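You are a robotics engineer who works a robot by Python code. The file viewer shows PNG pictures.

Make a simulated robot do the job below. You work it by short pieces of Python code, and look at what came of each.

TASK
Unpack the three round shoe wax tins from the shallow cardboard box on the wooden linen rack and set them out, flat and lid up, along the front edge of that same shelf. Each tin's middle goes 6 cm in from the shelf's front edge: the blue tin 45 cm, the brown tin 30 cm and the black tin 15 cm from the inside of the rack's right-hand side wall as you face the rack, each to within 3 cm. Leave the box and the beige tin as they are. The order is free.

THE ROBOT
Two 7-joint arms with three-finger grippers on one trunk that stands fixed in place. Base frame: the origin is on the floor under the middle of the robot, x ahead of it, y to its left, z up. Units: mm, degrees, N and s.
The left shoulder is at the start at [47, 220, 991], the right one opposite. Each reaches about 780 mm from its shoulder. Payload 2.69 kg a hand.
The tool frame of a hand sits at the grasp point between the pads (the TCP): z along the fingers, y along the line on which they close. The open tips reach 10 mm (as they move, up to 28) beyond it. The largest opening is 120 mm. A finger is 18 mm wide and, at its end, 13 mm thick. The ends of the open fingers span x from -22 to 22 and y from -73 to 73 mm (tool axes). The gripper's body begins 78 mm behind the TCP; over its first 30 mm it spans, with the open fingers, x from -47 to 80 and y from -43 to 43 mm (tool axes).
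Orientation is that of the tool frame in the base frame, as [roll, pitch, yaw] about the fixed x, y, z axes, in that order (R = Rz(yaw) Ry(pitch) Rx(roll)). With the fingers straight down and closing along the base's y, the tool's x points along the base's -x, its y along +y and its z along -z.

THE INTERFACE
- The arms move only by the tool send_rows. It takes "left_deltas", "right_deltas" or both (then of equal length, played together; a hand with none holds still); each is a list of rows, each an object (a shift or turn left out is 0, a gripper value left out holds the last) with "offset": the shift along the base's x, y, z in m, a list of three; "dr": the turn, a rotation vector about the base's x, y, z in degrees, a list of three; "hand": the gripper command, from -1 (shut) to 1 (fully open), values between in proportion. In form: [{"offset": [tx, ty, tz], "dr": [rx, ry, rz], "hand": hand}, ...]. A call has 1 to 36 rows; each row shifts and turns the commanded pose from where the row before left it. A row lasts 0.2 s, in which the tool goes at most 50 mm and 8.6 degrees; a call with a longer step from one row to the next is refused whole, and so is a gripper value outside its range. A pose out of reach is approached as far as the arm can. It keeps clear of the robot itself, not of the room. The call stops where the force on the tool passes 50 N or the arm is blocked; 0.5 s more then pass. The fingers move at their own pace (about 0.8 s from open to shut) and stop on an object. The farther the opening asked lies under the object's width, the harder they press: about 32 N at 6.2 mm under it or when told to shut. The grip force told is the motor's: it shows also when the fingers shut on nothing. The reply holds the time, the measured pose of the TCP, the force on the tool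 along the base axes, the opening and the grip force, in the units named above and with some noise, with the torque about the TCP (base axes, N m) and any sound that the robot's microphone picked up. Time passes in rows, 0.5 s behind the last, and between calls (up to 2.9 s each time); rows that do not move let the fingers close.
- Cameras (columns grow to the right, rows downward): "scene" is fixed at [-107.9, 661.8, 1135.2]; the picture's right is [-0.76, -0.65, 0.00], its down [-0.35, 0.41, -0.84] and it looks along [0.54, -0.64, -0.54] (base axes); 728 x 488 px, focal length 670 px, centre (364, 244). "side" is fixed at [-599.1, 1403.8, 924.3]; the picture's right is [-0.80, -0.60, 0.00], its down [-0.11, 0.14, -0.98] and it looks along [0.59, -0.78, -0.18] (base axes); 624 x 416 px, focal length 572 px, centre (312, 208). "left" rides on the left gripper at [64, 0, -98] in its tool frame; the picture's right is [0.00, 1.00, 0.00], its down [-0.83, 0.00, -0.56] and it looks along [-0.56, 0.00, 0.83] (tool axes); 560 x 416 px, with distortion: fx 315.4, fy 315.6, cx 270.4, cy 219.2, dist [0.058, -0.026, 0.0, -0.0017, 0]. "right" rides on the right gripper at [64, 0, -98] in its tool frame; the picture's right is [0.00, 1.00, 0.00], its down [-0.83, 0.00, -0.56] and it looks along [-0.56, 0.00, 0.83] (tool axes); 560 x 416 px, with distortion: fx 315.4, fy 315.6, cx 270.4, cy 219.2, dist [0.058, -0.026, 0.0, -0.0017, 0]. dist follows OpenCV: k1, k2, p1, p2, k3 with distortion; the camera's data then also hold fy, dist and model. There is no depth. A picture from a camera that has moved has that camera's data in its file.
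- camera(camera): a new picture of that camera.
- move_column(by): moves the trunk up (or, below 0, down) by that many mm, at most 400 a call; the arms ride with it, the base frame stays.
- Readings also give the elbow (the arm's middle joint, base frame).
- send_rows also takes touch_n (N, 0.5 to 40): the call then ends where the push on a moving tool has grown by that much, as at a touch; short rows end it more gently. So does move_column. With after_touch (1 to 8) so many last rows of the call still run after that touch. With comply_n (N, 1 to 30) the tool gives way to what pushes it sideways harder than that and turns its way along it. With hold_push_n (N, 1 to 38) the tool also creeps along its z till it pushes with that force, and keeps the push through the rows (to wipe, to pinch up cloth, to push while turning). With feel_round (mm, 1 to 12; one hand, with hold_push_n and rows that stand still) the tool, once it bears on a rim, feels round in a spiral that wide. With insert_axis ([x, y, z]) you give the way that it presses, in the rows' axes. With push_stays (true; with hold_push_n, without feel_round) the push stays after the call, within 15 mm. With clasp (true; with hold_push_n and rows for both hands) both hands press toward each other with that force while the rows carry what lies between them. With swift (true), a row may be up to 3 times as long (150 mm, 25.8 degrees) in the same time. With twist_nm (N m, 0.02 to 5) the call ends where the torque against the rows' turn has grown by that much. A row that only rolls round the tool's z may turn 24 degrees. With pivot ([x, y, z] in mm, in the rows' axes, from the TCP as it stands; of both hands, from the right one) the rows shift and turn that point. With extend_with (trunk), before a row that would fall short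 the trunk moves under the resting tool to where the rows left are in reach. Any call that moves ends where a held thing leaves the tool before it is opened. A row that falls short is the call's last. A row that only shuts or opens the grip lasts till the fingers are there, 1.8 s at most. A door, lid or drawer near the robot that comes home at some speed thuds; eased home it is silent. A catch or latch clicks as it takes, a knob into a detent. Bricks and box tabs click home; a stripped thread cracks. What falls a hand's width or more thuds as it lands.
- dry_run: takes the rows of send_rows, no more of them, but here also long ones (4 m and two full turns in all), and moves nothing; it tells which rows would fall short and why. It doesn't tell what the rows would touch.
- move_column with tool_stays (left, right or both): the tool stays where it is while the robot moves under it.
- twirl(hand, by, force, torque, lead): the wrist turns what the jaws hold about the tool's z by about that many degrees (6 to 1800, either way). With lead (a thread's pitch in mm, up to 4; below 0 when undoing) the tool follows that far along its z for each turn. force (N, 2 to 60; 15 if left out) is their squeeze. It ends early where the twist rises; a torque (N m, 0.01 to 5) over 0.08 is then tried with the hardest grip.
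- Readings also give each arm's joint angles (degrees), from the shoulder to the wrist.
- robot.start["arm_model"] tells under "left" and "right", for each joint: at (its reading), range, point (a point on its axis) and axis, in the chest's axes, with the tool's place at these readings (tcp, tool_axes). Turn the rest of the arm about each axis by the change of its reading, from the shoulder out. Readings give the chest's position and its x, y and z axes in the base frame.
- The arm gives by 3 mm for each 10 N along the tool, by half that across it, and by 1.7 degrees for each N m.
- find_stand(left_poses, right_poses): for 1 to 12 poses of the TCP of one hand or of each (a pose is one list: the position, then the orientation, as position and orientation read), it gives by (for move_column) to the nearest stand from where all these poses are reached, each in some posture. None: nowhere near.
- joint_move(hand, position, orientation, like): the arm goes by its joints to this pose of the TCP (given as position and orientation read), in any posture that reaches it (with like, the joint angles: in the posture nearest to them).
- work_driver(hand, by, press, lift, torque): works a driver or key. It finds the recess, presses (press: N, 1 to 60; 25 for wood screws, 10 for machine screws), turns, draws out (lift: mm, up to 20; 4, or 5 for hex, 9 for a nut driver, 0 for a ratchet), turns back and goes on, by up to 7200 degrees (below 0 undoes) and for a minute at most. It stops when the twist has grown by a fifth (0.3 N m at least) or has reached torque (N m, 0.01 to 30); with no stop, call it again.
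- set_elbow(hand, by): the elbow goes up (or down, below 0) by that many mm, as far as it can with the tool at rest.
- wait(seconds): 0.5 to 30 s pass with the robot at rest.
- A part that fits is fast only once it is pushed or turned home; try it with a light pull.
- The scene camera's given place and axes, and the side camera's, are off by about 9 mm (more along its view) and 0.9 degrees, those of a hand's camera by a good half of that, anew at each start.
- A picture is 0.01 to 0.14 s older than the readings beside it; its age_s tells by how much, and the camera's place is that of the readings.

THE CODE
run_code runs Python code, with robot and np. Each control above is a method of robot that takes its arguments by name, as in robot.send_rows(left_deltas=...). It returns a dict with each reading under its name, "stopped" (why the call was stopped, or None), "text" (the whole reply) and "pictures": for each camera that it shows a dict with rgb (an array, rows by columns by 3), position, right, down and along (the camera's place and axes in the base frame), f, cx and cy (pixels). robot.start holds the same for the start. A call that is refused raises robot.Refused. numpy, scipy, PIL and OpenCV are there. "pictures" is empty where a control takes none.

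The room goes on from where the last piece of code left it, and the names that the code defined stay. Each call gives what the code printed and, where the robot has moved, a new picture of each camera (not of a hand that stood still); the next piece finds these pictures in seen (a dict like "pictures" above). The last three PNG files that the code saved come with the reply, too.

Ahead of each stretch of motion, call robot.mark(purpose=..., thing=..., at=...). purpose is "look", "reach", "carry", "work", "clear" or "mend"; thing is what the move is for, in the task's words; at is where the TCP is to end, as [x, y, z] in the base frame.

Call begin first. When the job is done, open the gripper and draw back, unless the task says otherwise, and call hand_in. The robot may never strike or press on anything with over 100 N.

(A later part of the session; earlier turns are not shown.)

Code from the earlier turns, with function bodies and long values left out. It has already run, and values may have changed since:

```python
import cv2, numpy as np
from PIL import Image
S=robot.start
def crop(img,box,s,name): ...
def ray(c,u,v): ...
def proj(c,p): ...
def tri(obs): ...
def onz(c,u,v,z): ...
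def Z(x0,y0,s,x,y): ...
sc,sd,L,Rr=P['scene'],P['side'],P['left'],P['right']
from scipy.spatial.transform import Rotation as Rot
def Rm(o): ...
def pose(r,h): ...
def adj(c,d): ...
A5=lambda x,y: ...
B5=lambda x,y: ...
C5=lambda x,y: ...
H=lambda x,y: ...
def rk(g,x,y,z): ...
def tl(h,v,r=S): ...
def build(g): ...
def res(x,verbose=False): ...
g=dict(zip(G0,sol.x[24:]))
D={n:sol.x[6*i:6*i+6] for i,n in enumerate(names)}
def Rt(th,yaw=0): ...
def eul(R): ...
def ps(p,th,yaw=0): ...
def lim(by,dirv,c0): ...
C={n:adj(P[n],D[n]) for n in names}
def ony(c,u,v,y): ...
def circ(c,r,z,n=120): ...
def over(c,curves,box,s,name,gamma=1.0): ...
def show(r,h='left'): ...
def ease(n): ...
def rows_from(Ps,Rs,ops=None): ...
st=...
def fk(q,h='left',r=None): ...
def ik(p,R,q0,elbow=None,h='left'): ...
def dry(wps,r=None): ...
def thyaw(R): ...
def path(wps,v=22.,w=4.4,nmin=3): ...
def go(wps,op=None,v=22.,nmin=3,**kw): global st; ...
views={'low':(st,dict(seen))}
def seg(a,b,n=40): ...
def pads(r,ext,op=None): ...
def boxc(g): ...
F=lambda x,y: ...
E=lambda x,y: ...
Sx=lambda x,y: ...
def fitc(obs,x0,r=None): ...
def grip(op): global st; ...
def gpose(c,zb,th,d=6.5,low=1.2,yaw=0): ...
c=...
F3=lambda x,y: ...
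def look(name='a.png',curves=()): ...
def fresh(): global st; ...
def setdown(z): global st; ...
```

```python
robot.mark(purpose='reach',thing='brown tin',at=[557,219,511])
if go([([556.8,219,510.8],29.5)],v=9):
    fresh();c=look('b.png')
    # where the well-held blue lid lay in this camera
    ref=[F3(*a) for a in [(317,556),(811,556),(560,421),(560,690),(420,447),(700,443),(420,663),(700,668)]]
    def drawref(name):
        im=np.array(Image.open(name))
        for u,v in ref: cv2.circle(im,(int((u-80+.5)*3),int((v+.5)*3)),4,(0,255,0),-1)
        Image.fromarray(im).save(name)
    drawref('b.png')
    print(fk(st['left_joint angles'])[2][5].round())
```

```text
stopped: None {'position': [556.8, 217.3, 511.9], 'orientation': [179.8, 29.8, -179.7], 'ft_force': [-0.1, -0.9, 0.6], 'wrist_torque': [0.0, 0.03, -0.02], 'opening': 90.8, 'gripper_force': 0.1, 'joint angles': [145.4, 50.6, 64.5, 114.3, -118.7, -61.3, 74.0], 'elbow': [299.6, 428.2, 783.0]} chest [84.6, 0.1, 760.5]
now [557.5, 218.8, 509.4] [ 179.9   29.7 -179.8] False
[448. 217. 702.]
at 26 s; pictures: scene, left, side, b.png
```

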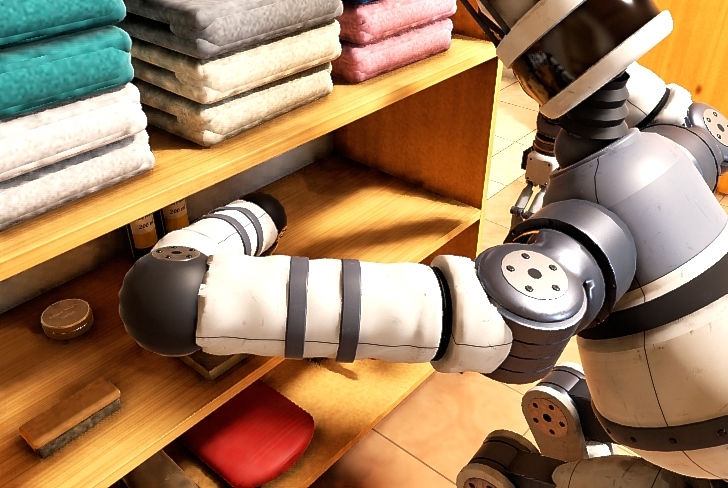

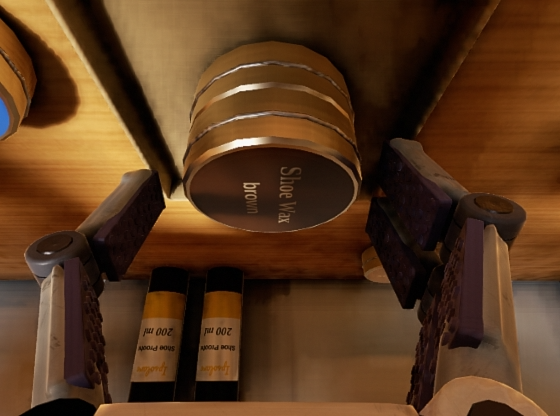

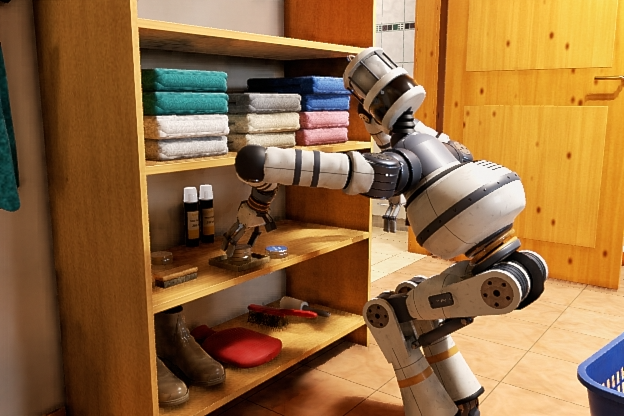

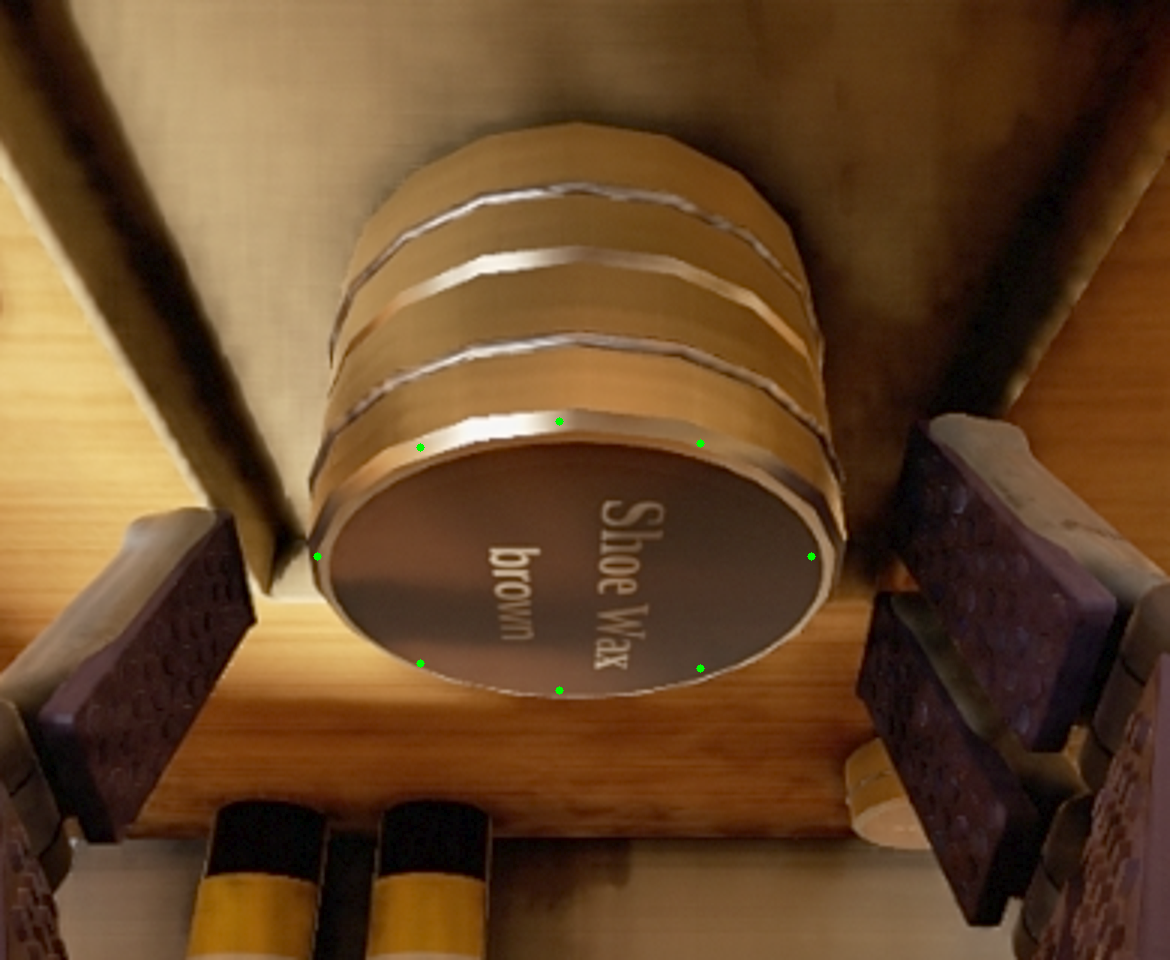

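```python
grip(66.5);fresh();c=look('a.png');drawref('a.png')
```

```text
stopped: None {'position': [556.7, 217.2, 512.0], 'orientation': [179.9, 29.8, -179.6], 'ft_force': [-0.3, -0.4, -0.3], 'mean force': [-0.15, 0.3, 0.19], 'wrist_torque': [0.0, 0.01, 0.0], 'opening': 71.8, 'gripper_force': 19.3, 'joint angles': [145.4, 50.7, 64.5, 114.4, -118.8, -61.3, 74.1], 'elbow': [297.4, 426.0, 780.2]} chest [84.6, 0.1, 760.5]
now [557.4, 218.6, 509.5] [-180.    29.7 -179.7] False
at 27 s; pictures: scene, left, side, a.png
```

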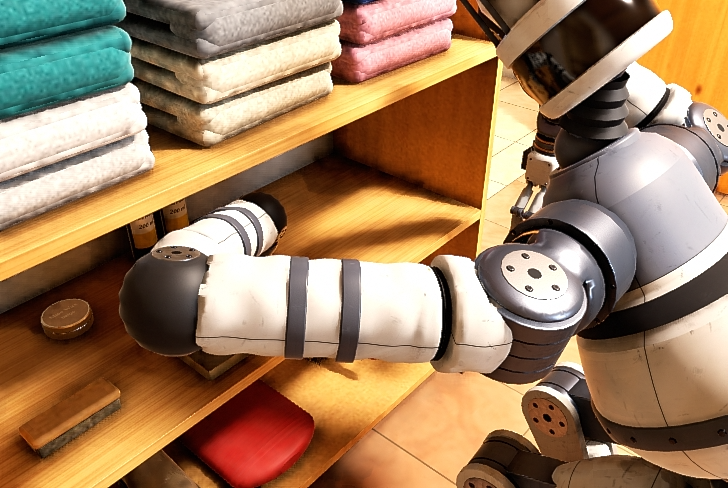

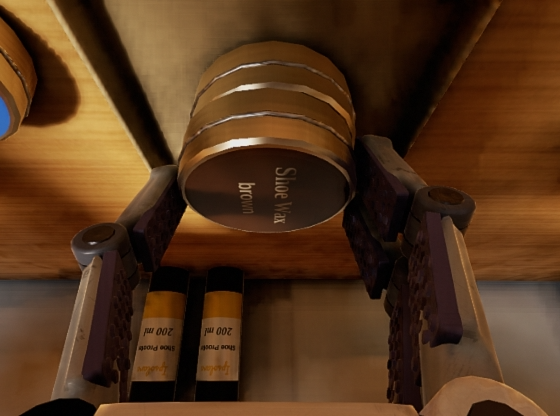

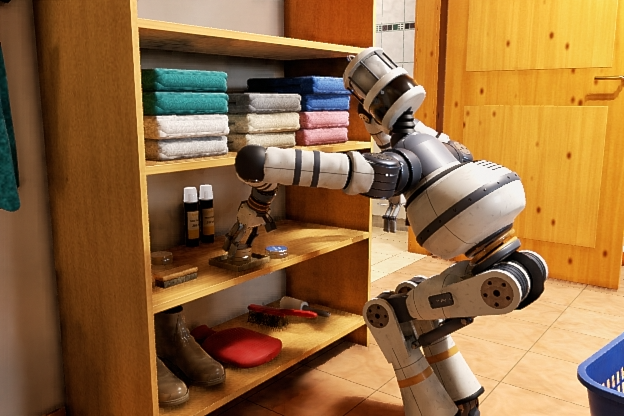

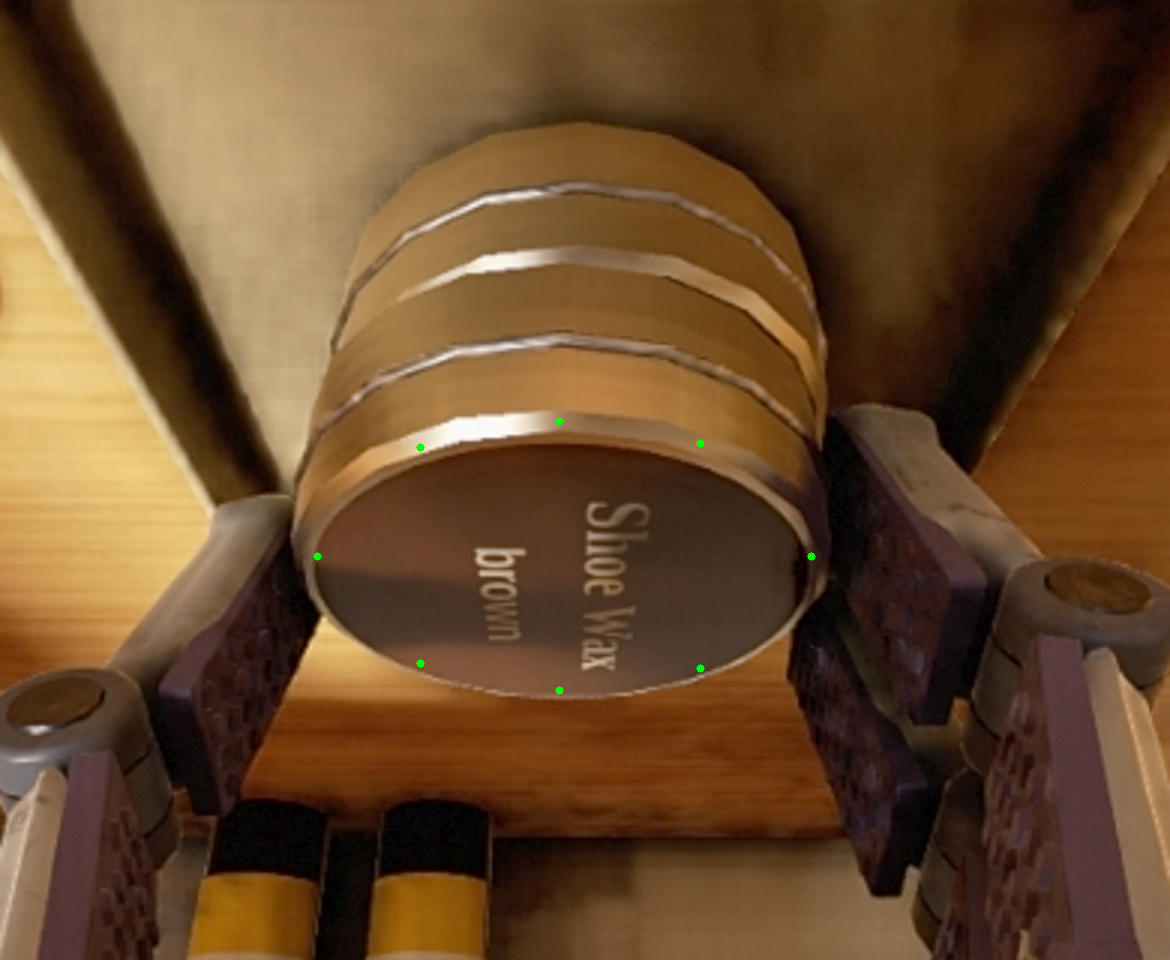

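```python
robot.mark(purpose='carry',thing='brown tin',at=[525.5,-59.5,482])
ok=go([([551,217,520],29.7,0),([528,160,524],29.7,-4),([524,20,522],29.7,-18),([525.5,-50,506],29.7,-24.5),([525.5,-59.5,487],29.7,-25)],v=20)
c=look('a.png');drawref('a.png')
```

```text
stopped: None {'position': [523.5, -58.6, 490.0], 'orientation': [180.0, 29.7, 155.3], 'ft_force': [-0.2, 1.0, -0.3], 'wrist_torque': [-0.03, 0.0, 0.01], 'opening': 71.8, 'gripper_force': 18.4, 'joint angles': [138.6, 9.0, 70.3, 99.1, -117.4, -60.4, 76.9], 'elbow': [389.8, 239.0, 768.2]} chest [84.8, 0.5, 761.0]
at 31 s; pictures: scene, left, side, a.png
```

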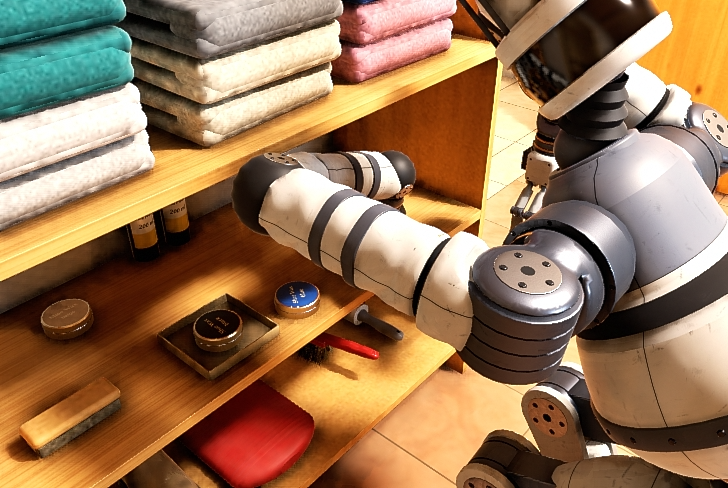

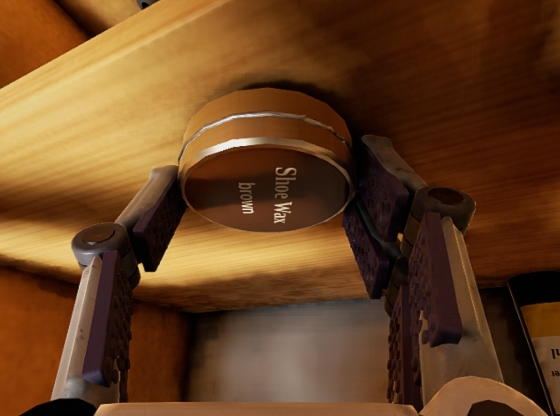

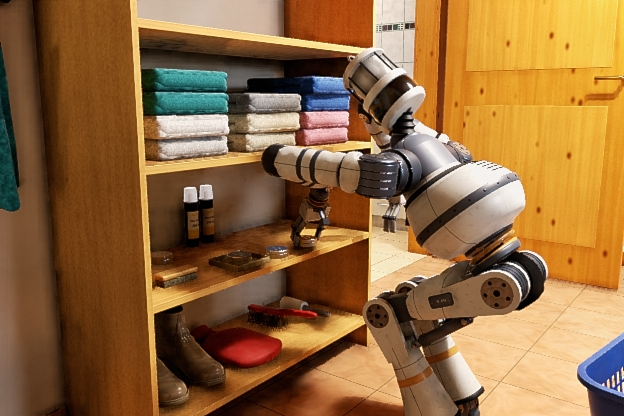

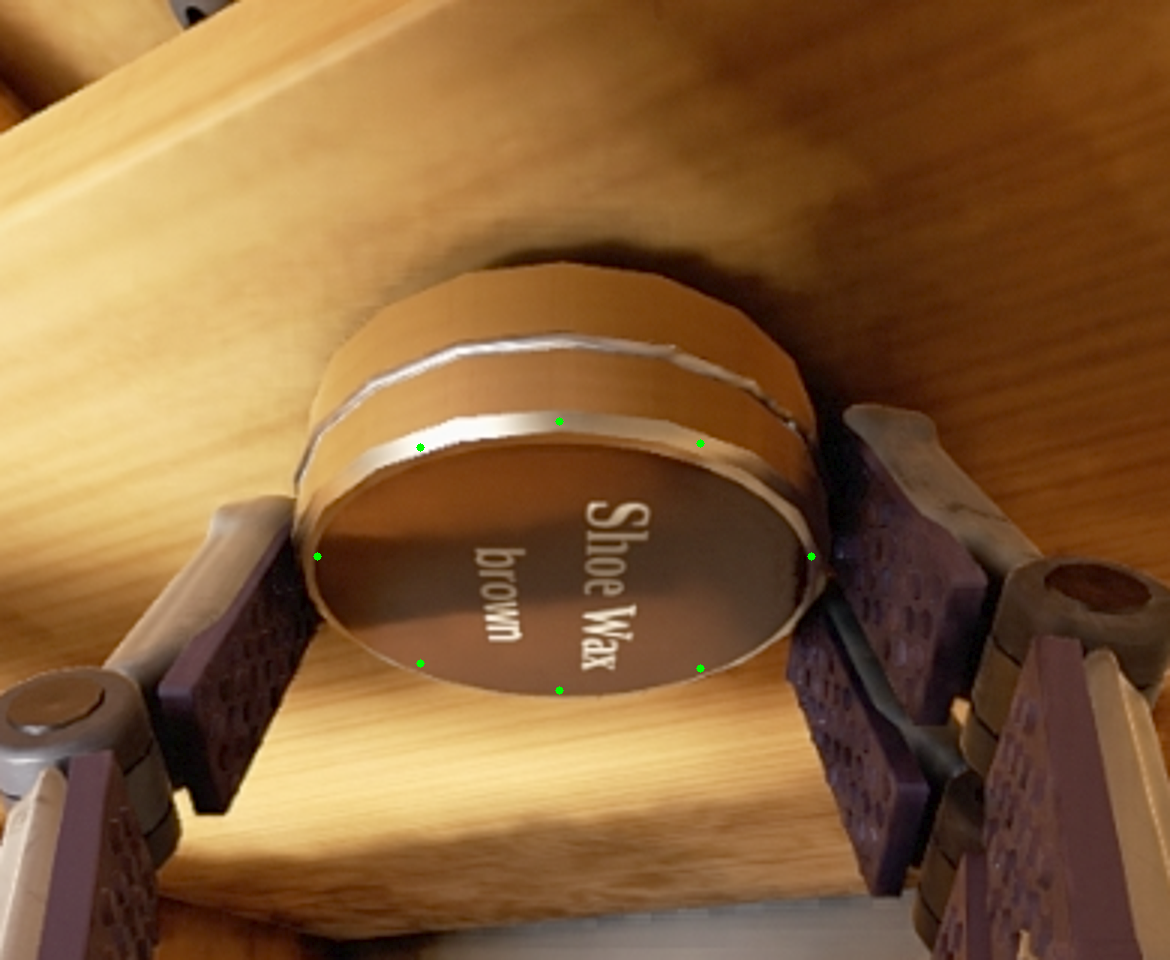

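```python
setdown(480.3)
robot.mark(purpose='clear',thing='brown tin',at=[515,-52,514])
grip(88);fresh()
robot.mark(purpose='reach',thing='black tin',at=[557,220,486])
go([([516,-53,512],29.7,-24),([515,30,523],29.5,-15),([526,185,523],29.3,-2),([542,220,511],29.2,0)],v=21)
fresh()
ck=look(curves=[circ((560.5,220.3),32.2,477.3)]+boxc(g))
```

```text
now [523.6, -59.5, 488.7] [180.   29.6 155.2] False
stopped: stopped in row 3 (left hand): the force on the tool changed by as much as was asked; the commanded pose now lies on the row's line, as far along as the tool got {'position': [525.4, -58.8, 483.5], 'orientation': [180.0, 29.7, 155.3], 'ft_force': [0.4, 1.1, 0.5], 'wrist_torque': [0.01, 0.0, 0.0], 'opening': 71.8, 'gripper_force': 19.8, 'joint angles': [138.0, 8.8, 69.7, 98.7, -118.2, -59.8, 77.2], 'elbow': [390.7, 240.1, 766.7]} chest [84.7, 0.5, 761.0]
stopped: None {'position': [525.4, -58.7, 483.4], 'orientation': [180.0, 29.7, 155.3], 'ft_force': [-1.0, 0.0, 0.3], 'mean force': [-0.02, -0.02, 0.28], 'wrist_torque': [0.0, -0.05, 0.0], 'opening': 88.0, 'gripper_force': 0.0, 'joint angles': [138.0, 8.8, 69.7, 98.7, -118.2, -59.8, 77.2], 'elbow': [390.7, 240.1, 766.7]} chest [84.8, 0.5, 761.0]
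now [524.1, -59.8, 483.0] [180.   29.7 155.2] False
stopped: None {'position': [545.0, 221.1, 510.9], 'orientation': [-179.8, 29.4, 179.8], 'ft_force': [-0.4, 0.2, -0.2], 'wrist_torque': [-0.02, -0.03, -0.01], 'opening': 88.0, 'gripper_force': 0.0, 'joint angles': [148.1, 52.2, 61.6, 117.4, -118.5, -60.5, 74.8], 'elbow': [291.4, 433.0, 788.3]} chest [84.6, 1.5, 761.2]
now [544.2, 220.6, 508.3] [-179.7   29.4  179.9] False
at 36 s; pictures: scene, left, side, a.png
```

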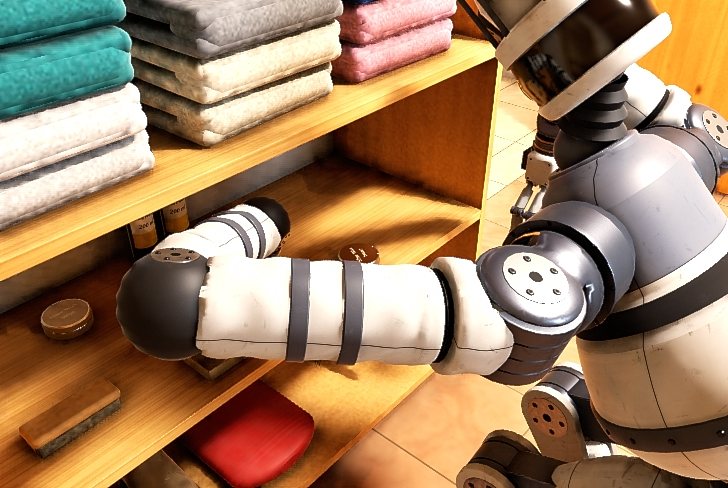

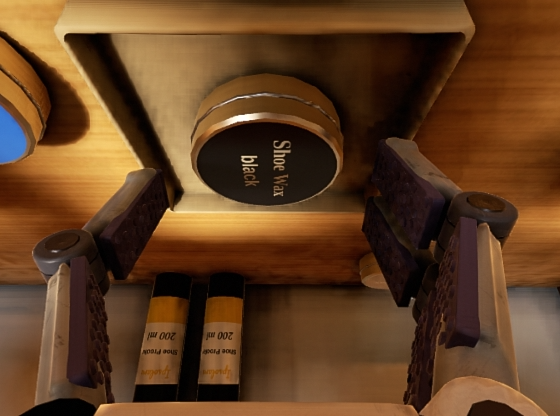

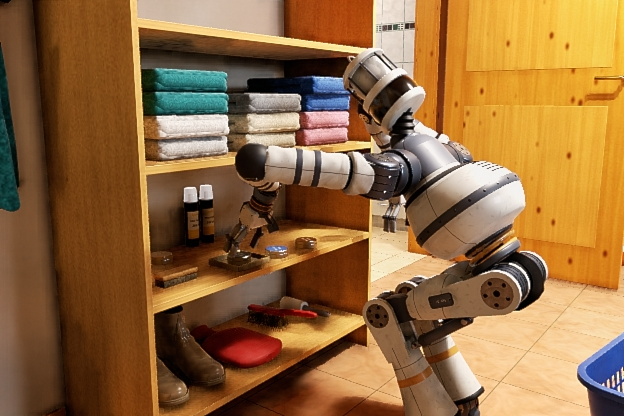

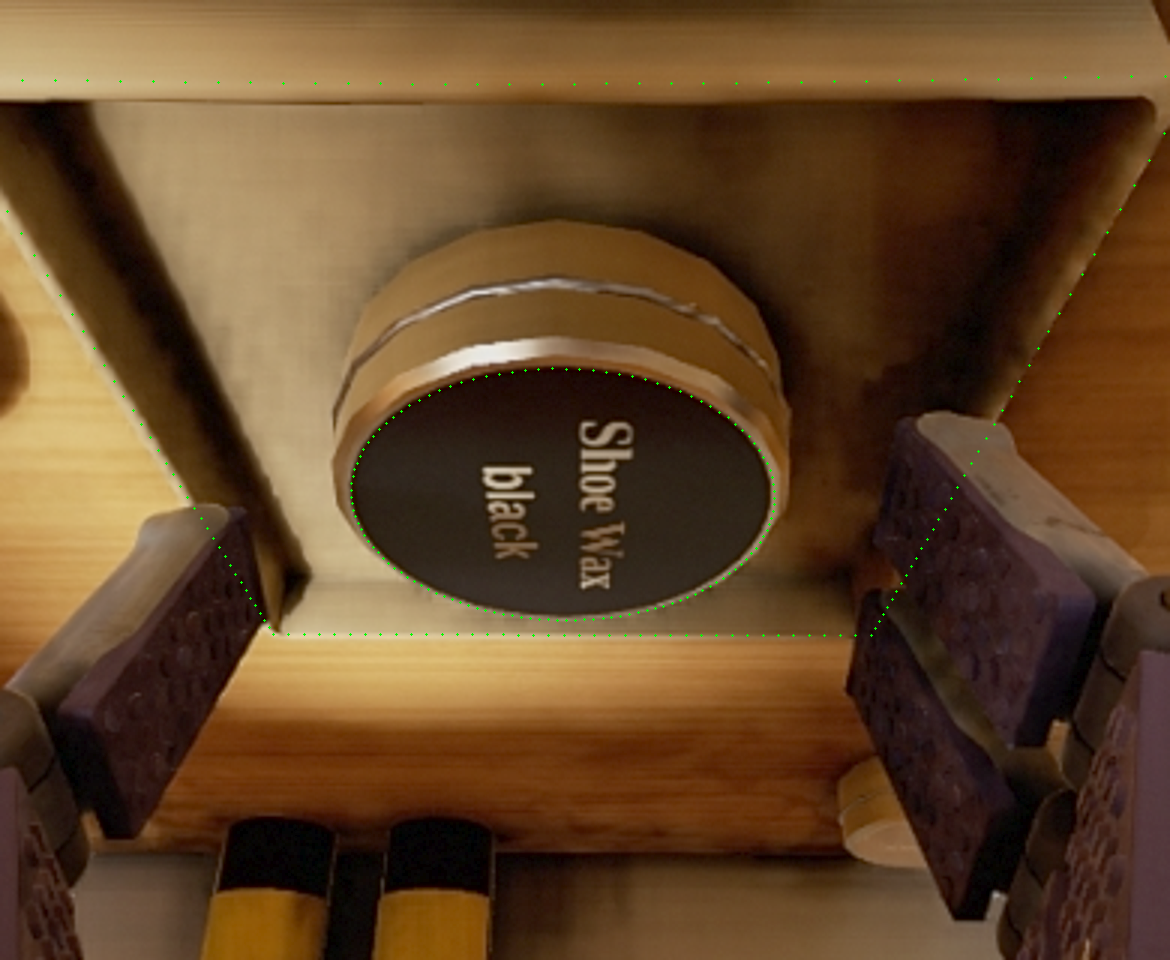

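```python
robot.mark(purpose='reach',thing='black tin',at=[557,220,487])
if go([([556.8,219.8,487.3],29.5)],v=8):
    grip(66.5);fresh();c=look('a.png');drawref('a.png')
def clr(J):
    Q=seg(J[3],J[5],50);dx=np.maximum(471-Q[:,0],0);dz=np.maximum(np.maximum(757-Q[:,2],Q[:,2]-777),0);return np.hypot(dx,dz).min().round()
for yw in (-35,-42,-50,-58,-65):
    e=np.array([529,-210])-6*np.array([np.cos(np.radians(yw)),np.sin(np.radians(yw))])
    w=[([552,218,518],29.5,0),([520,60,521],29.5,yw*.35),([516,-140,518],29.5,yw*.8),([e[0],e[1],498],29.5,yw),([e[0],e[1],481],29.5,yw)]
    print(yw,dry(w))
    for a in w[2:]:
        q,er=ik(np.array(a[0]),Rt(*a[1:]),np.array([138,0,70,90,-118,-50,60.]),np.array([385,140,775]));J=fk(q)[2];print('   ',q.round(),J[3].round(),J[5].round(),clr(J))
```

```text
stopped: None {'position': [556.8, 219.0, 490.0], 'orientation': [179.6, 29.1, -179.9], 'ft_force': [0.6, 0.4, 0.5], 'wrist_torque': [0.03, -0.04, 0.01], 'opening': 88.0, 'gripper_force': 0.1, 'joint angles': [145.3, 49.2, 60.8, 113.2, -120.2, -58.4, 75.8], 'elbow': [307.5, 426.4, 777.2]} chest [84.6, 1.5, 761.2]
stopped: None {'position': [556.8, 218.8, 490.1], 'orientation': [179.7, 29.1, -179.9], 'ft_force': [-0.4, 0.0, 0.1], 'mean force': [0.22, -0.07, 0.13], 'wrist_torque': [0.0, 0.03, -0.01], 'opening': 72.0, 'gripper_force': 19.1, 'joint angles': [145.3, 49.3, 60.8, 113.2, -120.3, -58.4, 75.8], 'elbow': [307.5, 426.4, 777.2]} chest [84.6, 1.5, 761.2]
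now [557.5, 217.9, 488.6] [ 179.9   29.1 -180. ] False
-35 every row is in reach
    [ 141.   -5.   73.   86. -109.  -61.   72.] [385. 168. 784.] [420. -89. 710.] 66.0
    [ 137.  -18.   71.   66. -103.  -55.   58.] [368. 108. 761.] [ 435. -144.  690.] 72.0
    [ 137.  -19.   68.   65. -102.  -52.   59.] [367. 103. 757.] [ 435. -144.  673.] 81.0
-42 every row is in reach
    [ 142.   -4.   72.   87. -107.  -57.   66.] [386. 176. 787.] [426. -80. 710.] 62.0
    [138. -16.  70.  67. -99. -51.  49.] [372. 116. 764.] [ 444. -133.  690.] 66.0
    [137. -17.  67.  66. -99. -48.  50.] [370. 112. 760.] [ 444. -133.  673.] 75.0
-50 every row is in reach
    [ 143.   -2.   71.   87. -104.  -53.   58.] [386. 183. 791.] [433. -70. 710.] 57.0
    [139. -14.  69.  67. -94. -47.  38.] [374. 124. 767.] [ 455. -122.  690.] 59.0
    [138. -16.  65.  66. -93. -44.  38.] [373. 119. 763.] [ 455. -122.  673.] 68.0
-58 every row is in reach
    [ 144.   -1.   70.   87. -101.  -49.   50.] [386. 189. 794.] [441. -61. 710.] 51.0
    [139. -13.  68.  66. -86. -44.  24.] [376. 129. 768.] [ 468. -113.  690.] 53.0
    [139. -15.  64.  65. -84. -40.  24.] [374. 123. 765.] [ 468. -113.  673.] 62.0
-65 every row is in reach
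    [144.  -0.  68.  86. -96. -45.  41.] [386. 194. 797.] [449. -54. 710.] 45.0
    [139. -13.  67.  63. -78. -42.  10.] [376. 130. 769.] [ 481. -106.  690.] 48.0
    [139. -14.  63.  62. -75. -39.  10.] [375. 125. 765.] [ 481. -106.  673.] 57.0
at 40 s; pictures: scene, left, side, a.png
```

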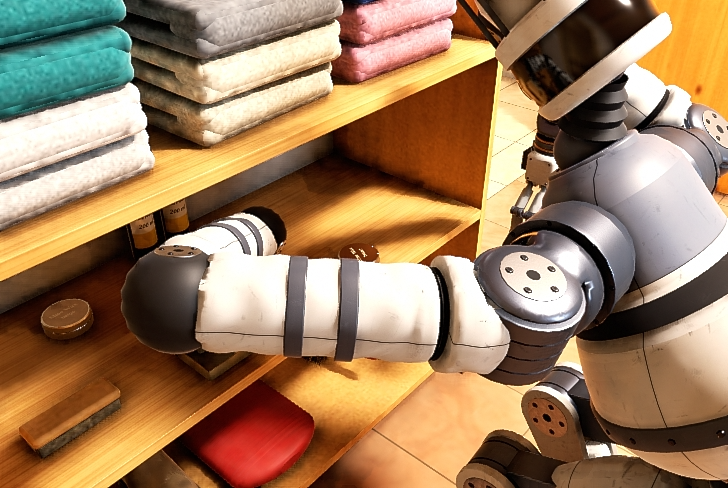

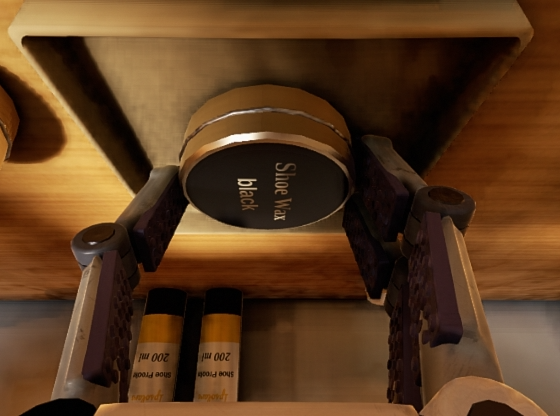

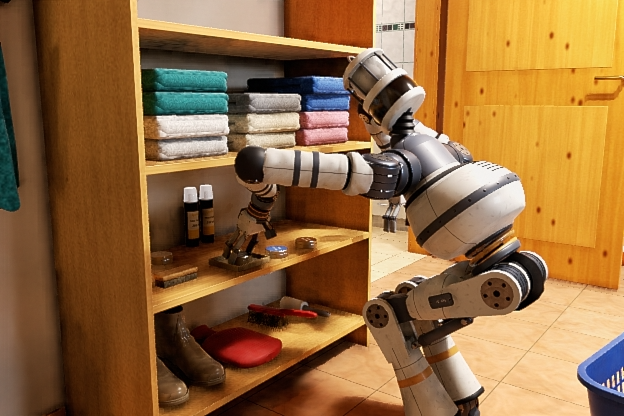

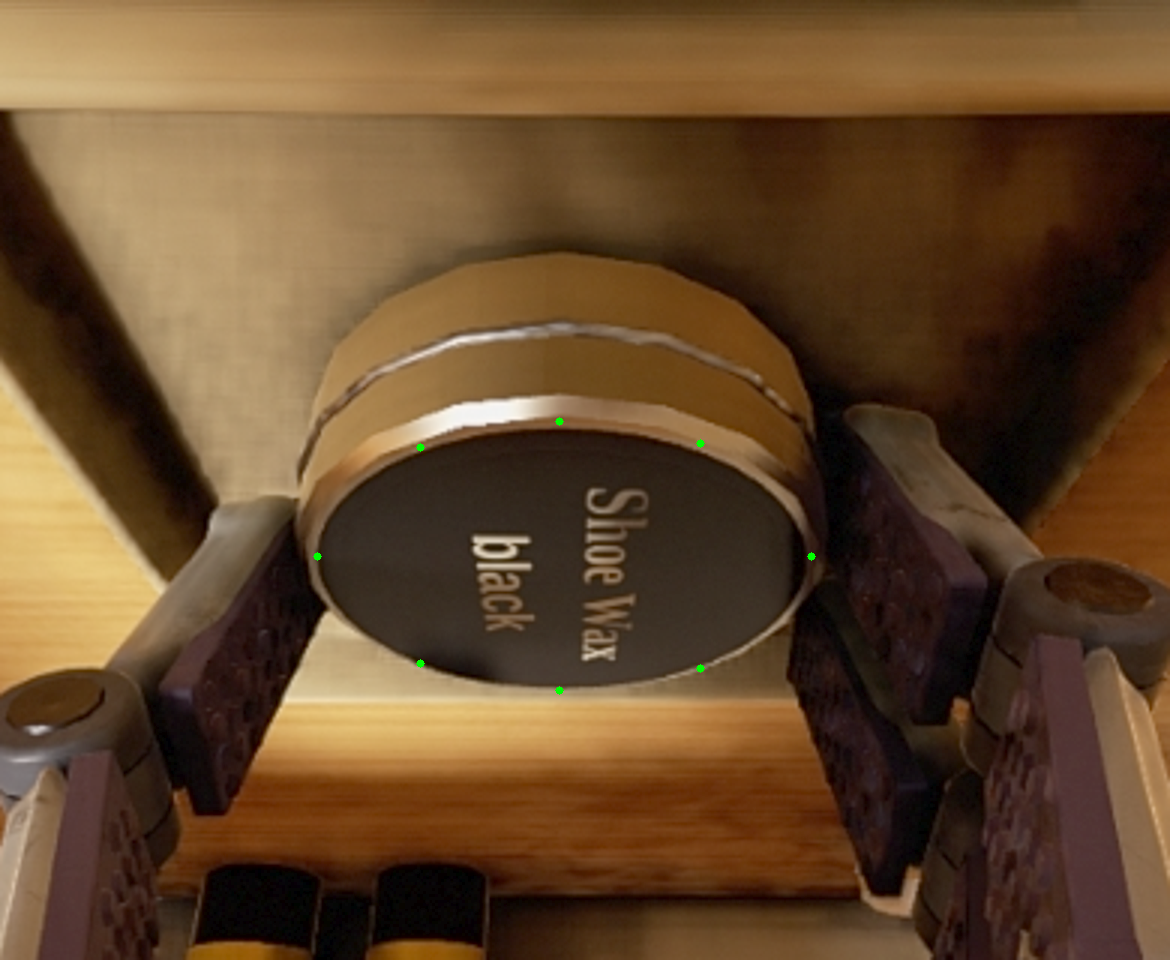

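```python
w=[([554,217.5,506],29.2,0),([545,208,521],29.2,-1),([530,150,524],29.2,-6),([520,30,524],29.2,-16),([519,-135,521],29.2,-32),([525,-198,506],29.2,-39),([526,-208,489],29.2,-40)]
print([p.round().tolist() for p in path(w,v=20)[0]])
robot.mark(purpose='carry',thing='black tin',at=[526,-208,484])
ok=go(w,v=20)
fresh();c=look('a.png',curves=[seg(rk(g,'X0','YR','Z1'),rk(g,'X0',0,'Z1'),120),seg(rk(g,'X0','YR','Z1'),rk(g,'XB','YR','Z1'),120)]);drawref('a.png')
```

```text
[[558.0, 218.0, 489.0], [557.0, 218.0, 493.0], [556.0, 218.0, 498.0], [554.0, 218.0, 505.0], [550.0, 215.0, 514.0], [544.0, 207.0, 521.0], [539.0, 192.0, 523.0], [533.0, 170.0, 524.0], [529.0, 143.0, 524.0], [526.0, 115.0, 524.0], [523.0, 83.0, 524.0], [520.0, 49.0, 524.0], [520.0, 14.0, 524.0], [519.0, -21.0, 524.0], [519.0, -55.0, 523.0], [519.0, -87.0, 523.0], [519.0, -116.0, 522.0], [519.0, -141.0, 521.0], [521.0, -164.0, 518.0], [523.0, -182.0, 513.0], [524.0, -193.0, 509.0], [525.0, -200.0, 504.0], [526.0, -204.0, 498.0], [526.0, -206.0, 493.0], [526.0, -208.0, 489.0]]
stopped: None {'position': [524.5, -208.2, 491.7], 'orientation': [-180.0, 29.3, 140.4], 'ft_force': [0.8, 0.1, -1.2], 'wrist_torque': [0.0, 0.02, 0.01], 'opening': 72.0, 'gripper_force': 18.6, 'joint angles': [134.2, -15.8, 73.9, 66.5, -104.9, -55.0, 51.4], 'elbow': [371.8, 113.6, 748.5]} chest [84.5, 1.5, 761.5]
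now [522.2, -208.1, 489.7] [180.   29.2 140.2] False
at 45 s; pictures: scene, left, side, a.png
```

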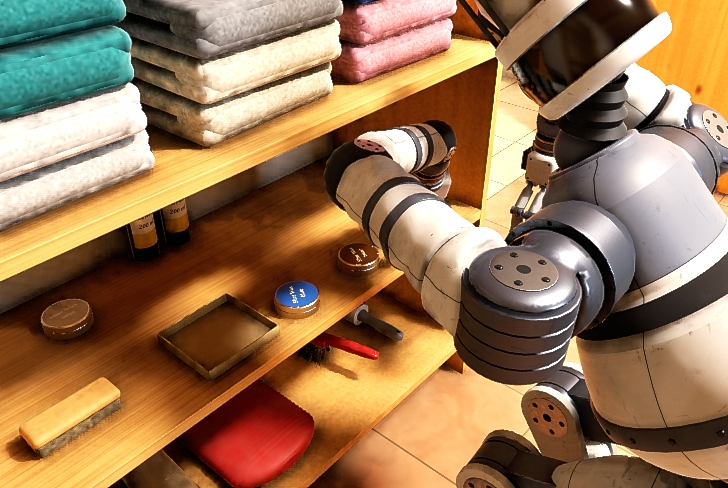

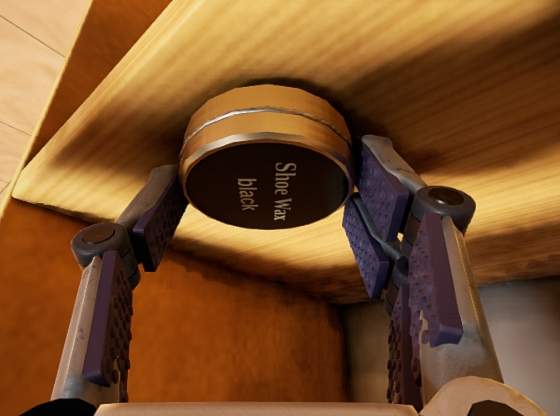

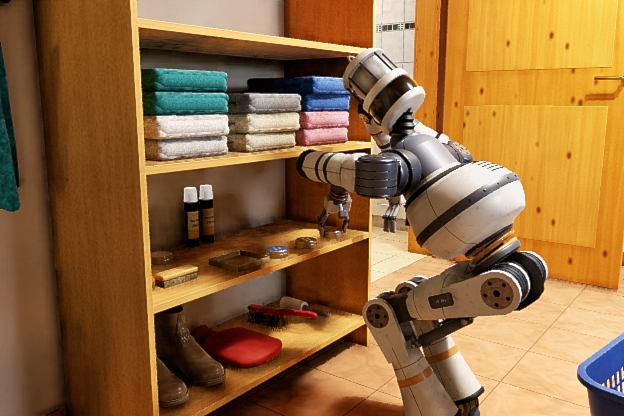

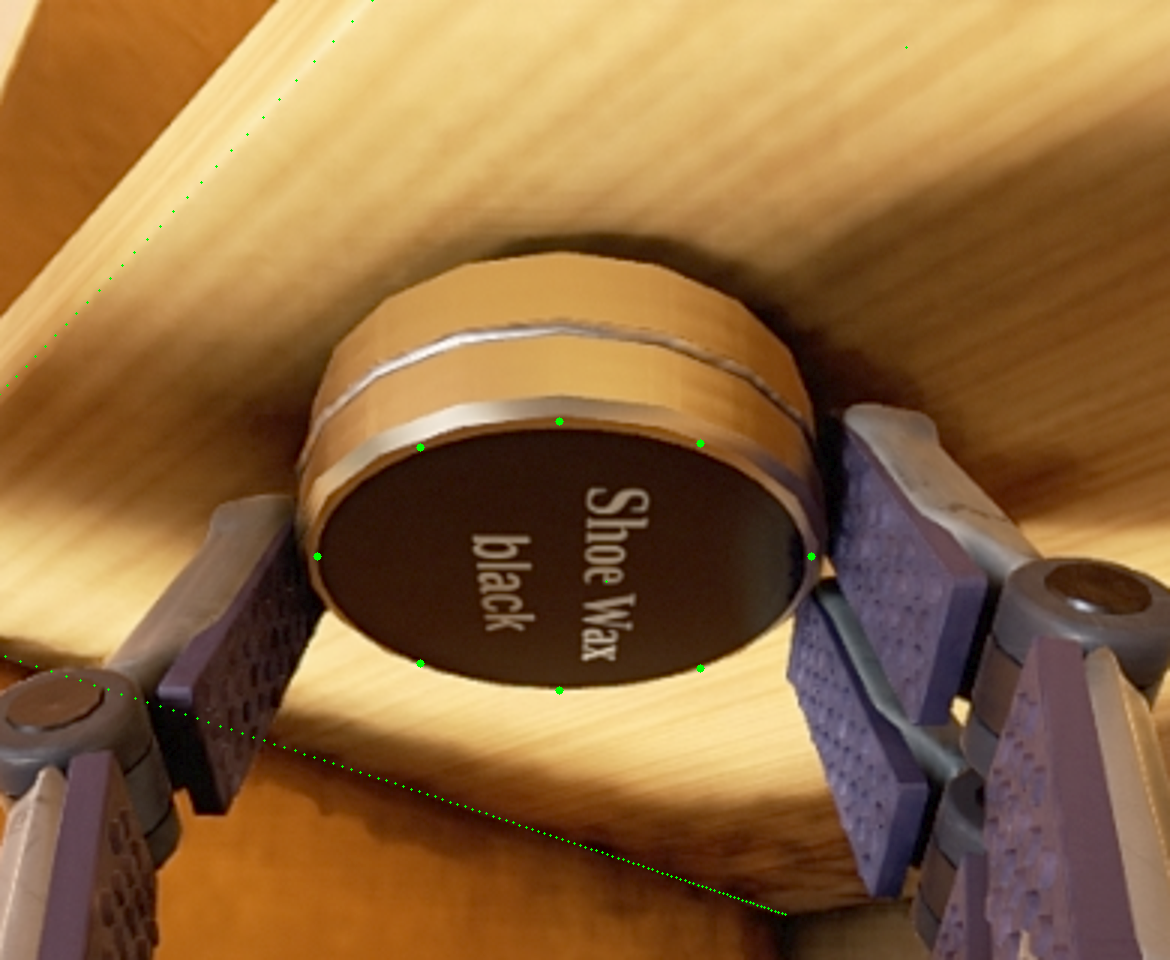

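```python
setdown(481.5)
robot.mark(purpose='clear',thing='black tin',at=[410,0,530])
grip(92);fresh()
go([([511,-198,512],29.2,-39),([460,-135,529],28,-31),([410,0,530],22,-12)],v=22)
for n,bx,s,nm in [('scene',(20,150,520,470),3,'a.png'),('side',(140,170,390,320),5,'b.png')]:
    cc=adj(robot.camera(camera=n)['pictures'][n],D[n]);views['end_'+n]=cc
    over(cc,[circ(rk(g,g['X0']+60,g['YR']+d_,0)[:2],32.6,471) for d_ in (450,300,150)]+boxc(g)+[circ((g['ex'],g['ey']),33,g['ez'])],bx,s,nm,0.75)
```

```text
now [522.2, -208.1, 489.7] [180.   29.2 140.2] False
stopped: stopped in row 3 (left hand): the force on the tool changed by as much as was asked; the commanded pose now lies on the row's line, as far along as the tool got {'position': [524.5, -207.3, 486.0], 'orientation': [-180.0, 29.3, 140.4], 'ft_force': [0.5, 0.1, 0.3], 'wrist_torque': [0.01, -0.04, 0.04], 'opening': 72.0, 'gripper_force': 18.7, 'joint angles': [133.7, -16.1, 73.2, 66.0, -105.1, -54.4, 51.5], 'elbow': [368.8, 113.5, 745.3]} chest [84.5, 1.5, 761.5]
stopped: None {'position': [524.5, -207.3, 486.0], 'orientation': [179.9, 29.3, 140.4], 'ft_force': [0.2, -0.3, 0.9], 'mean force': [0.24, -0.31, 0.65], 'wrist_torque': [-0.02, 0.01, -0.03], 'opening': 91.9, 'gripper_force': 0.0, 'joint angles': [133.7, -16.1, 73.2, 66.0, -105.1, -54.4, 51.5], 'elbow': [368.8, 113.5, 745.3]} chest [84.5, 1.5, 761.5]
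now [522.5, -209.2, 484.4] [180.   29.3 140.2] False
stopped: None {'position': [410.4, 2.7, 530.2], 'orientation': [179.8, 22.2, 167.9], 'ft_force': [0.1, 0.1, 0.0], 'wrist_torque': [0.04, -0.01, 0.02], 'opening': 91.9, 'gripper_force': 0.2, 'joint angles': [148.5, 15.3, 73.1, 125.6, -107.1, -74.5, 101.9], 'elbow': [377.7, 271.2, 818.7]} chest [84.3, 1.3, 760.5]
at 50 s; pictures: scene, left, side, a.png, b.png
```

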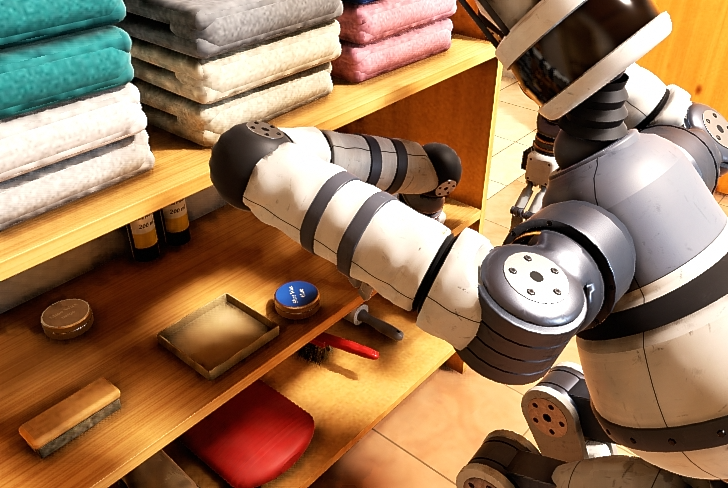

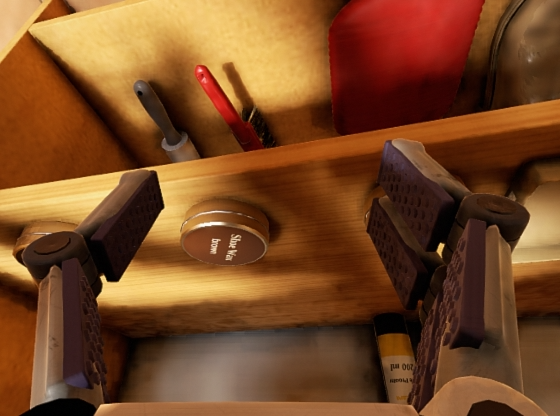

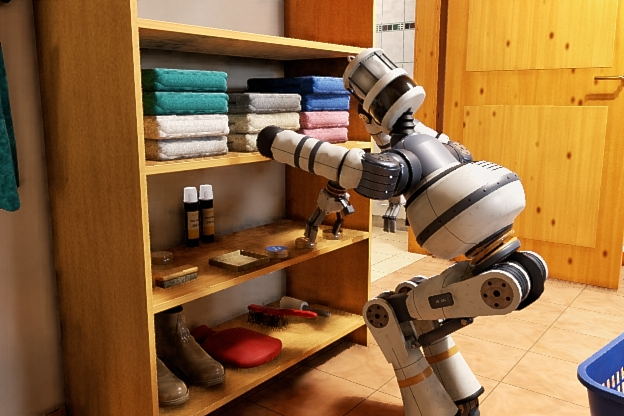

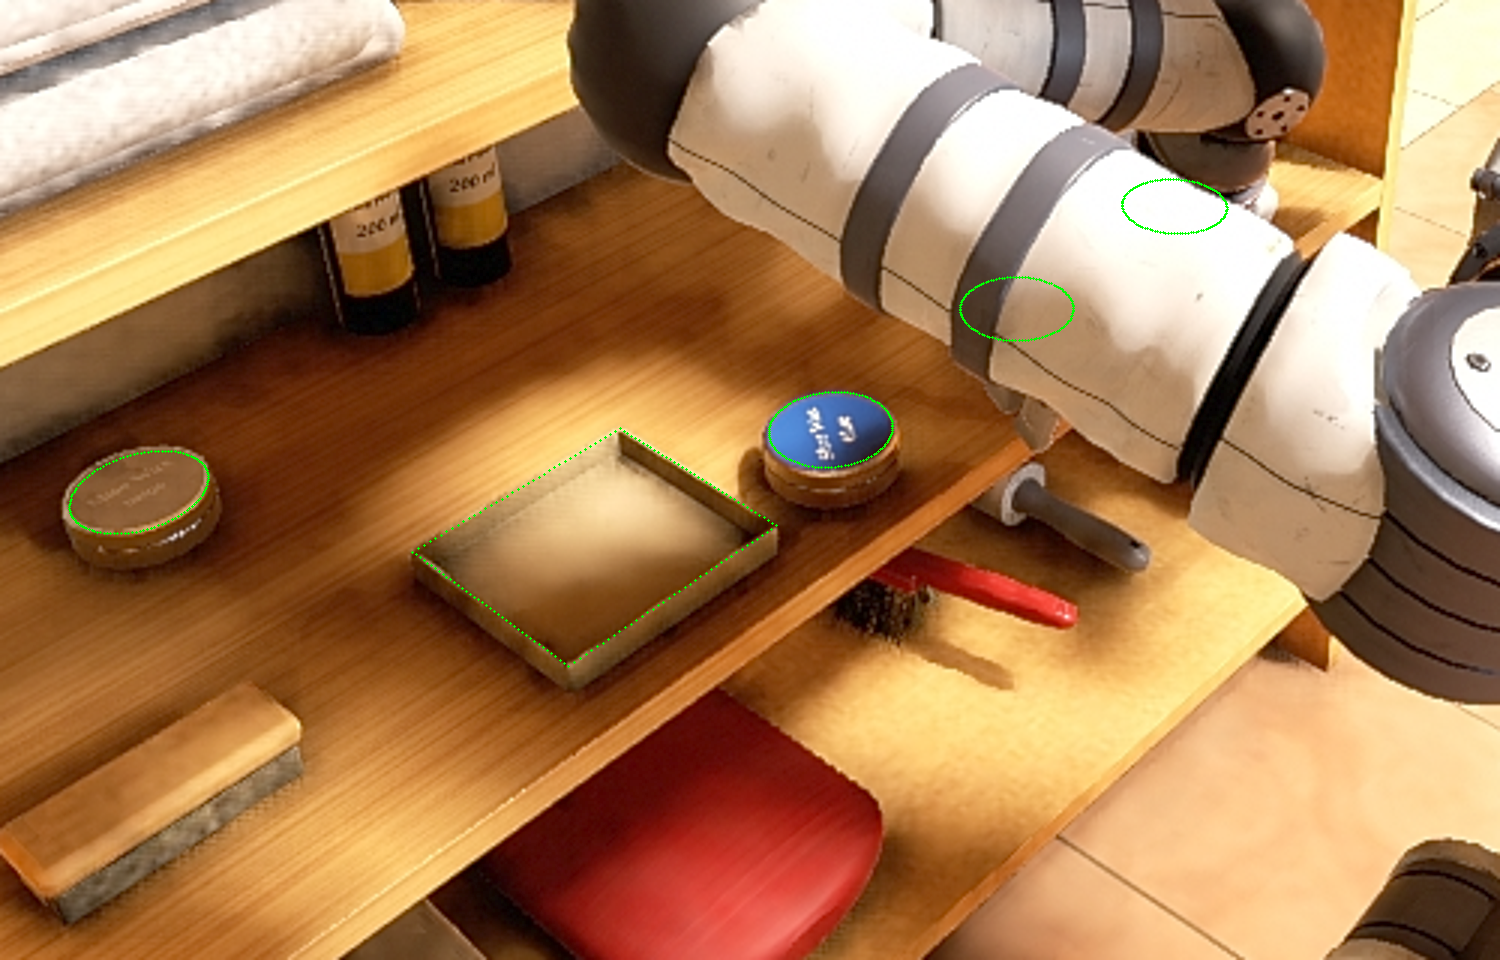

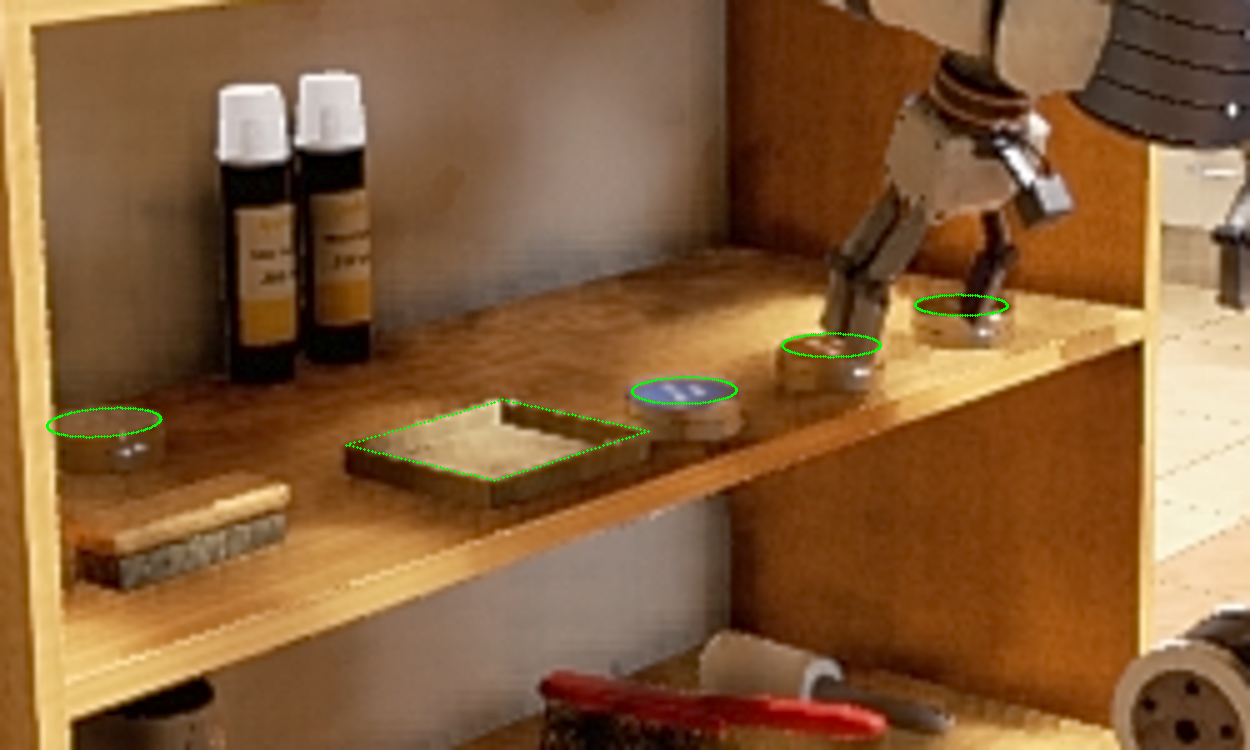

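```python
tg=[circ(rk(g,g['X0']+60,g['YR']+d_,0)[:2],r_,z_) for d_ in (450,300,150) for r_,z_ in ((32.6,471),(35.5,447))]
for n,nm in [('left','a.png'),('right','b.png')]:
    cc=adj(robot.camera(camera=n)['pictures'][n],D[n]);over(cc,tg,(0,130,560,416),3,nm,0.75)
    if n=='left': pb=onz(cc,225,246,471)
for nm,p in [('blue',onz(C['scene'],*Z(20,150,3,830,430),471)),('brown',pb),('black',onz(C['side'],*Z(140,170,5,963,306),471))]:
    print(nm,'from front',round(p[0]-g['X0']),'from wall',round(p[1]-g['YR']))
```

```text
blue from front 60 from wall 451
brown from front 57 from wall 302
black from front 58 from wall 152
at 50 s; pictures: a.png, b.png
```

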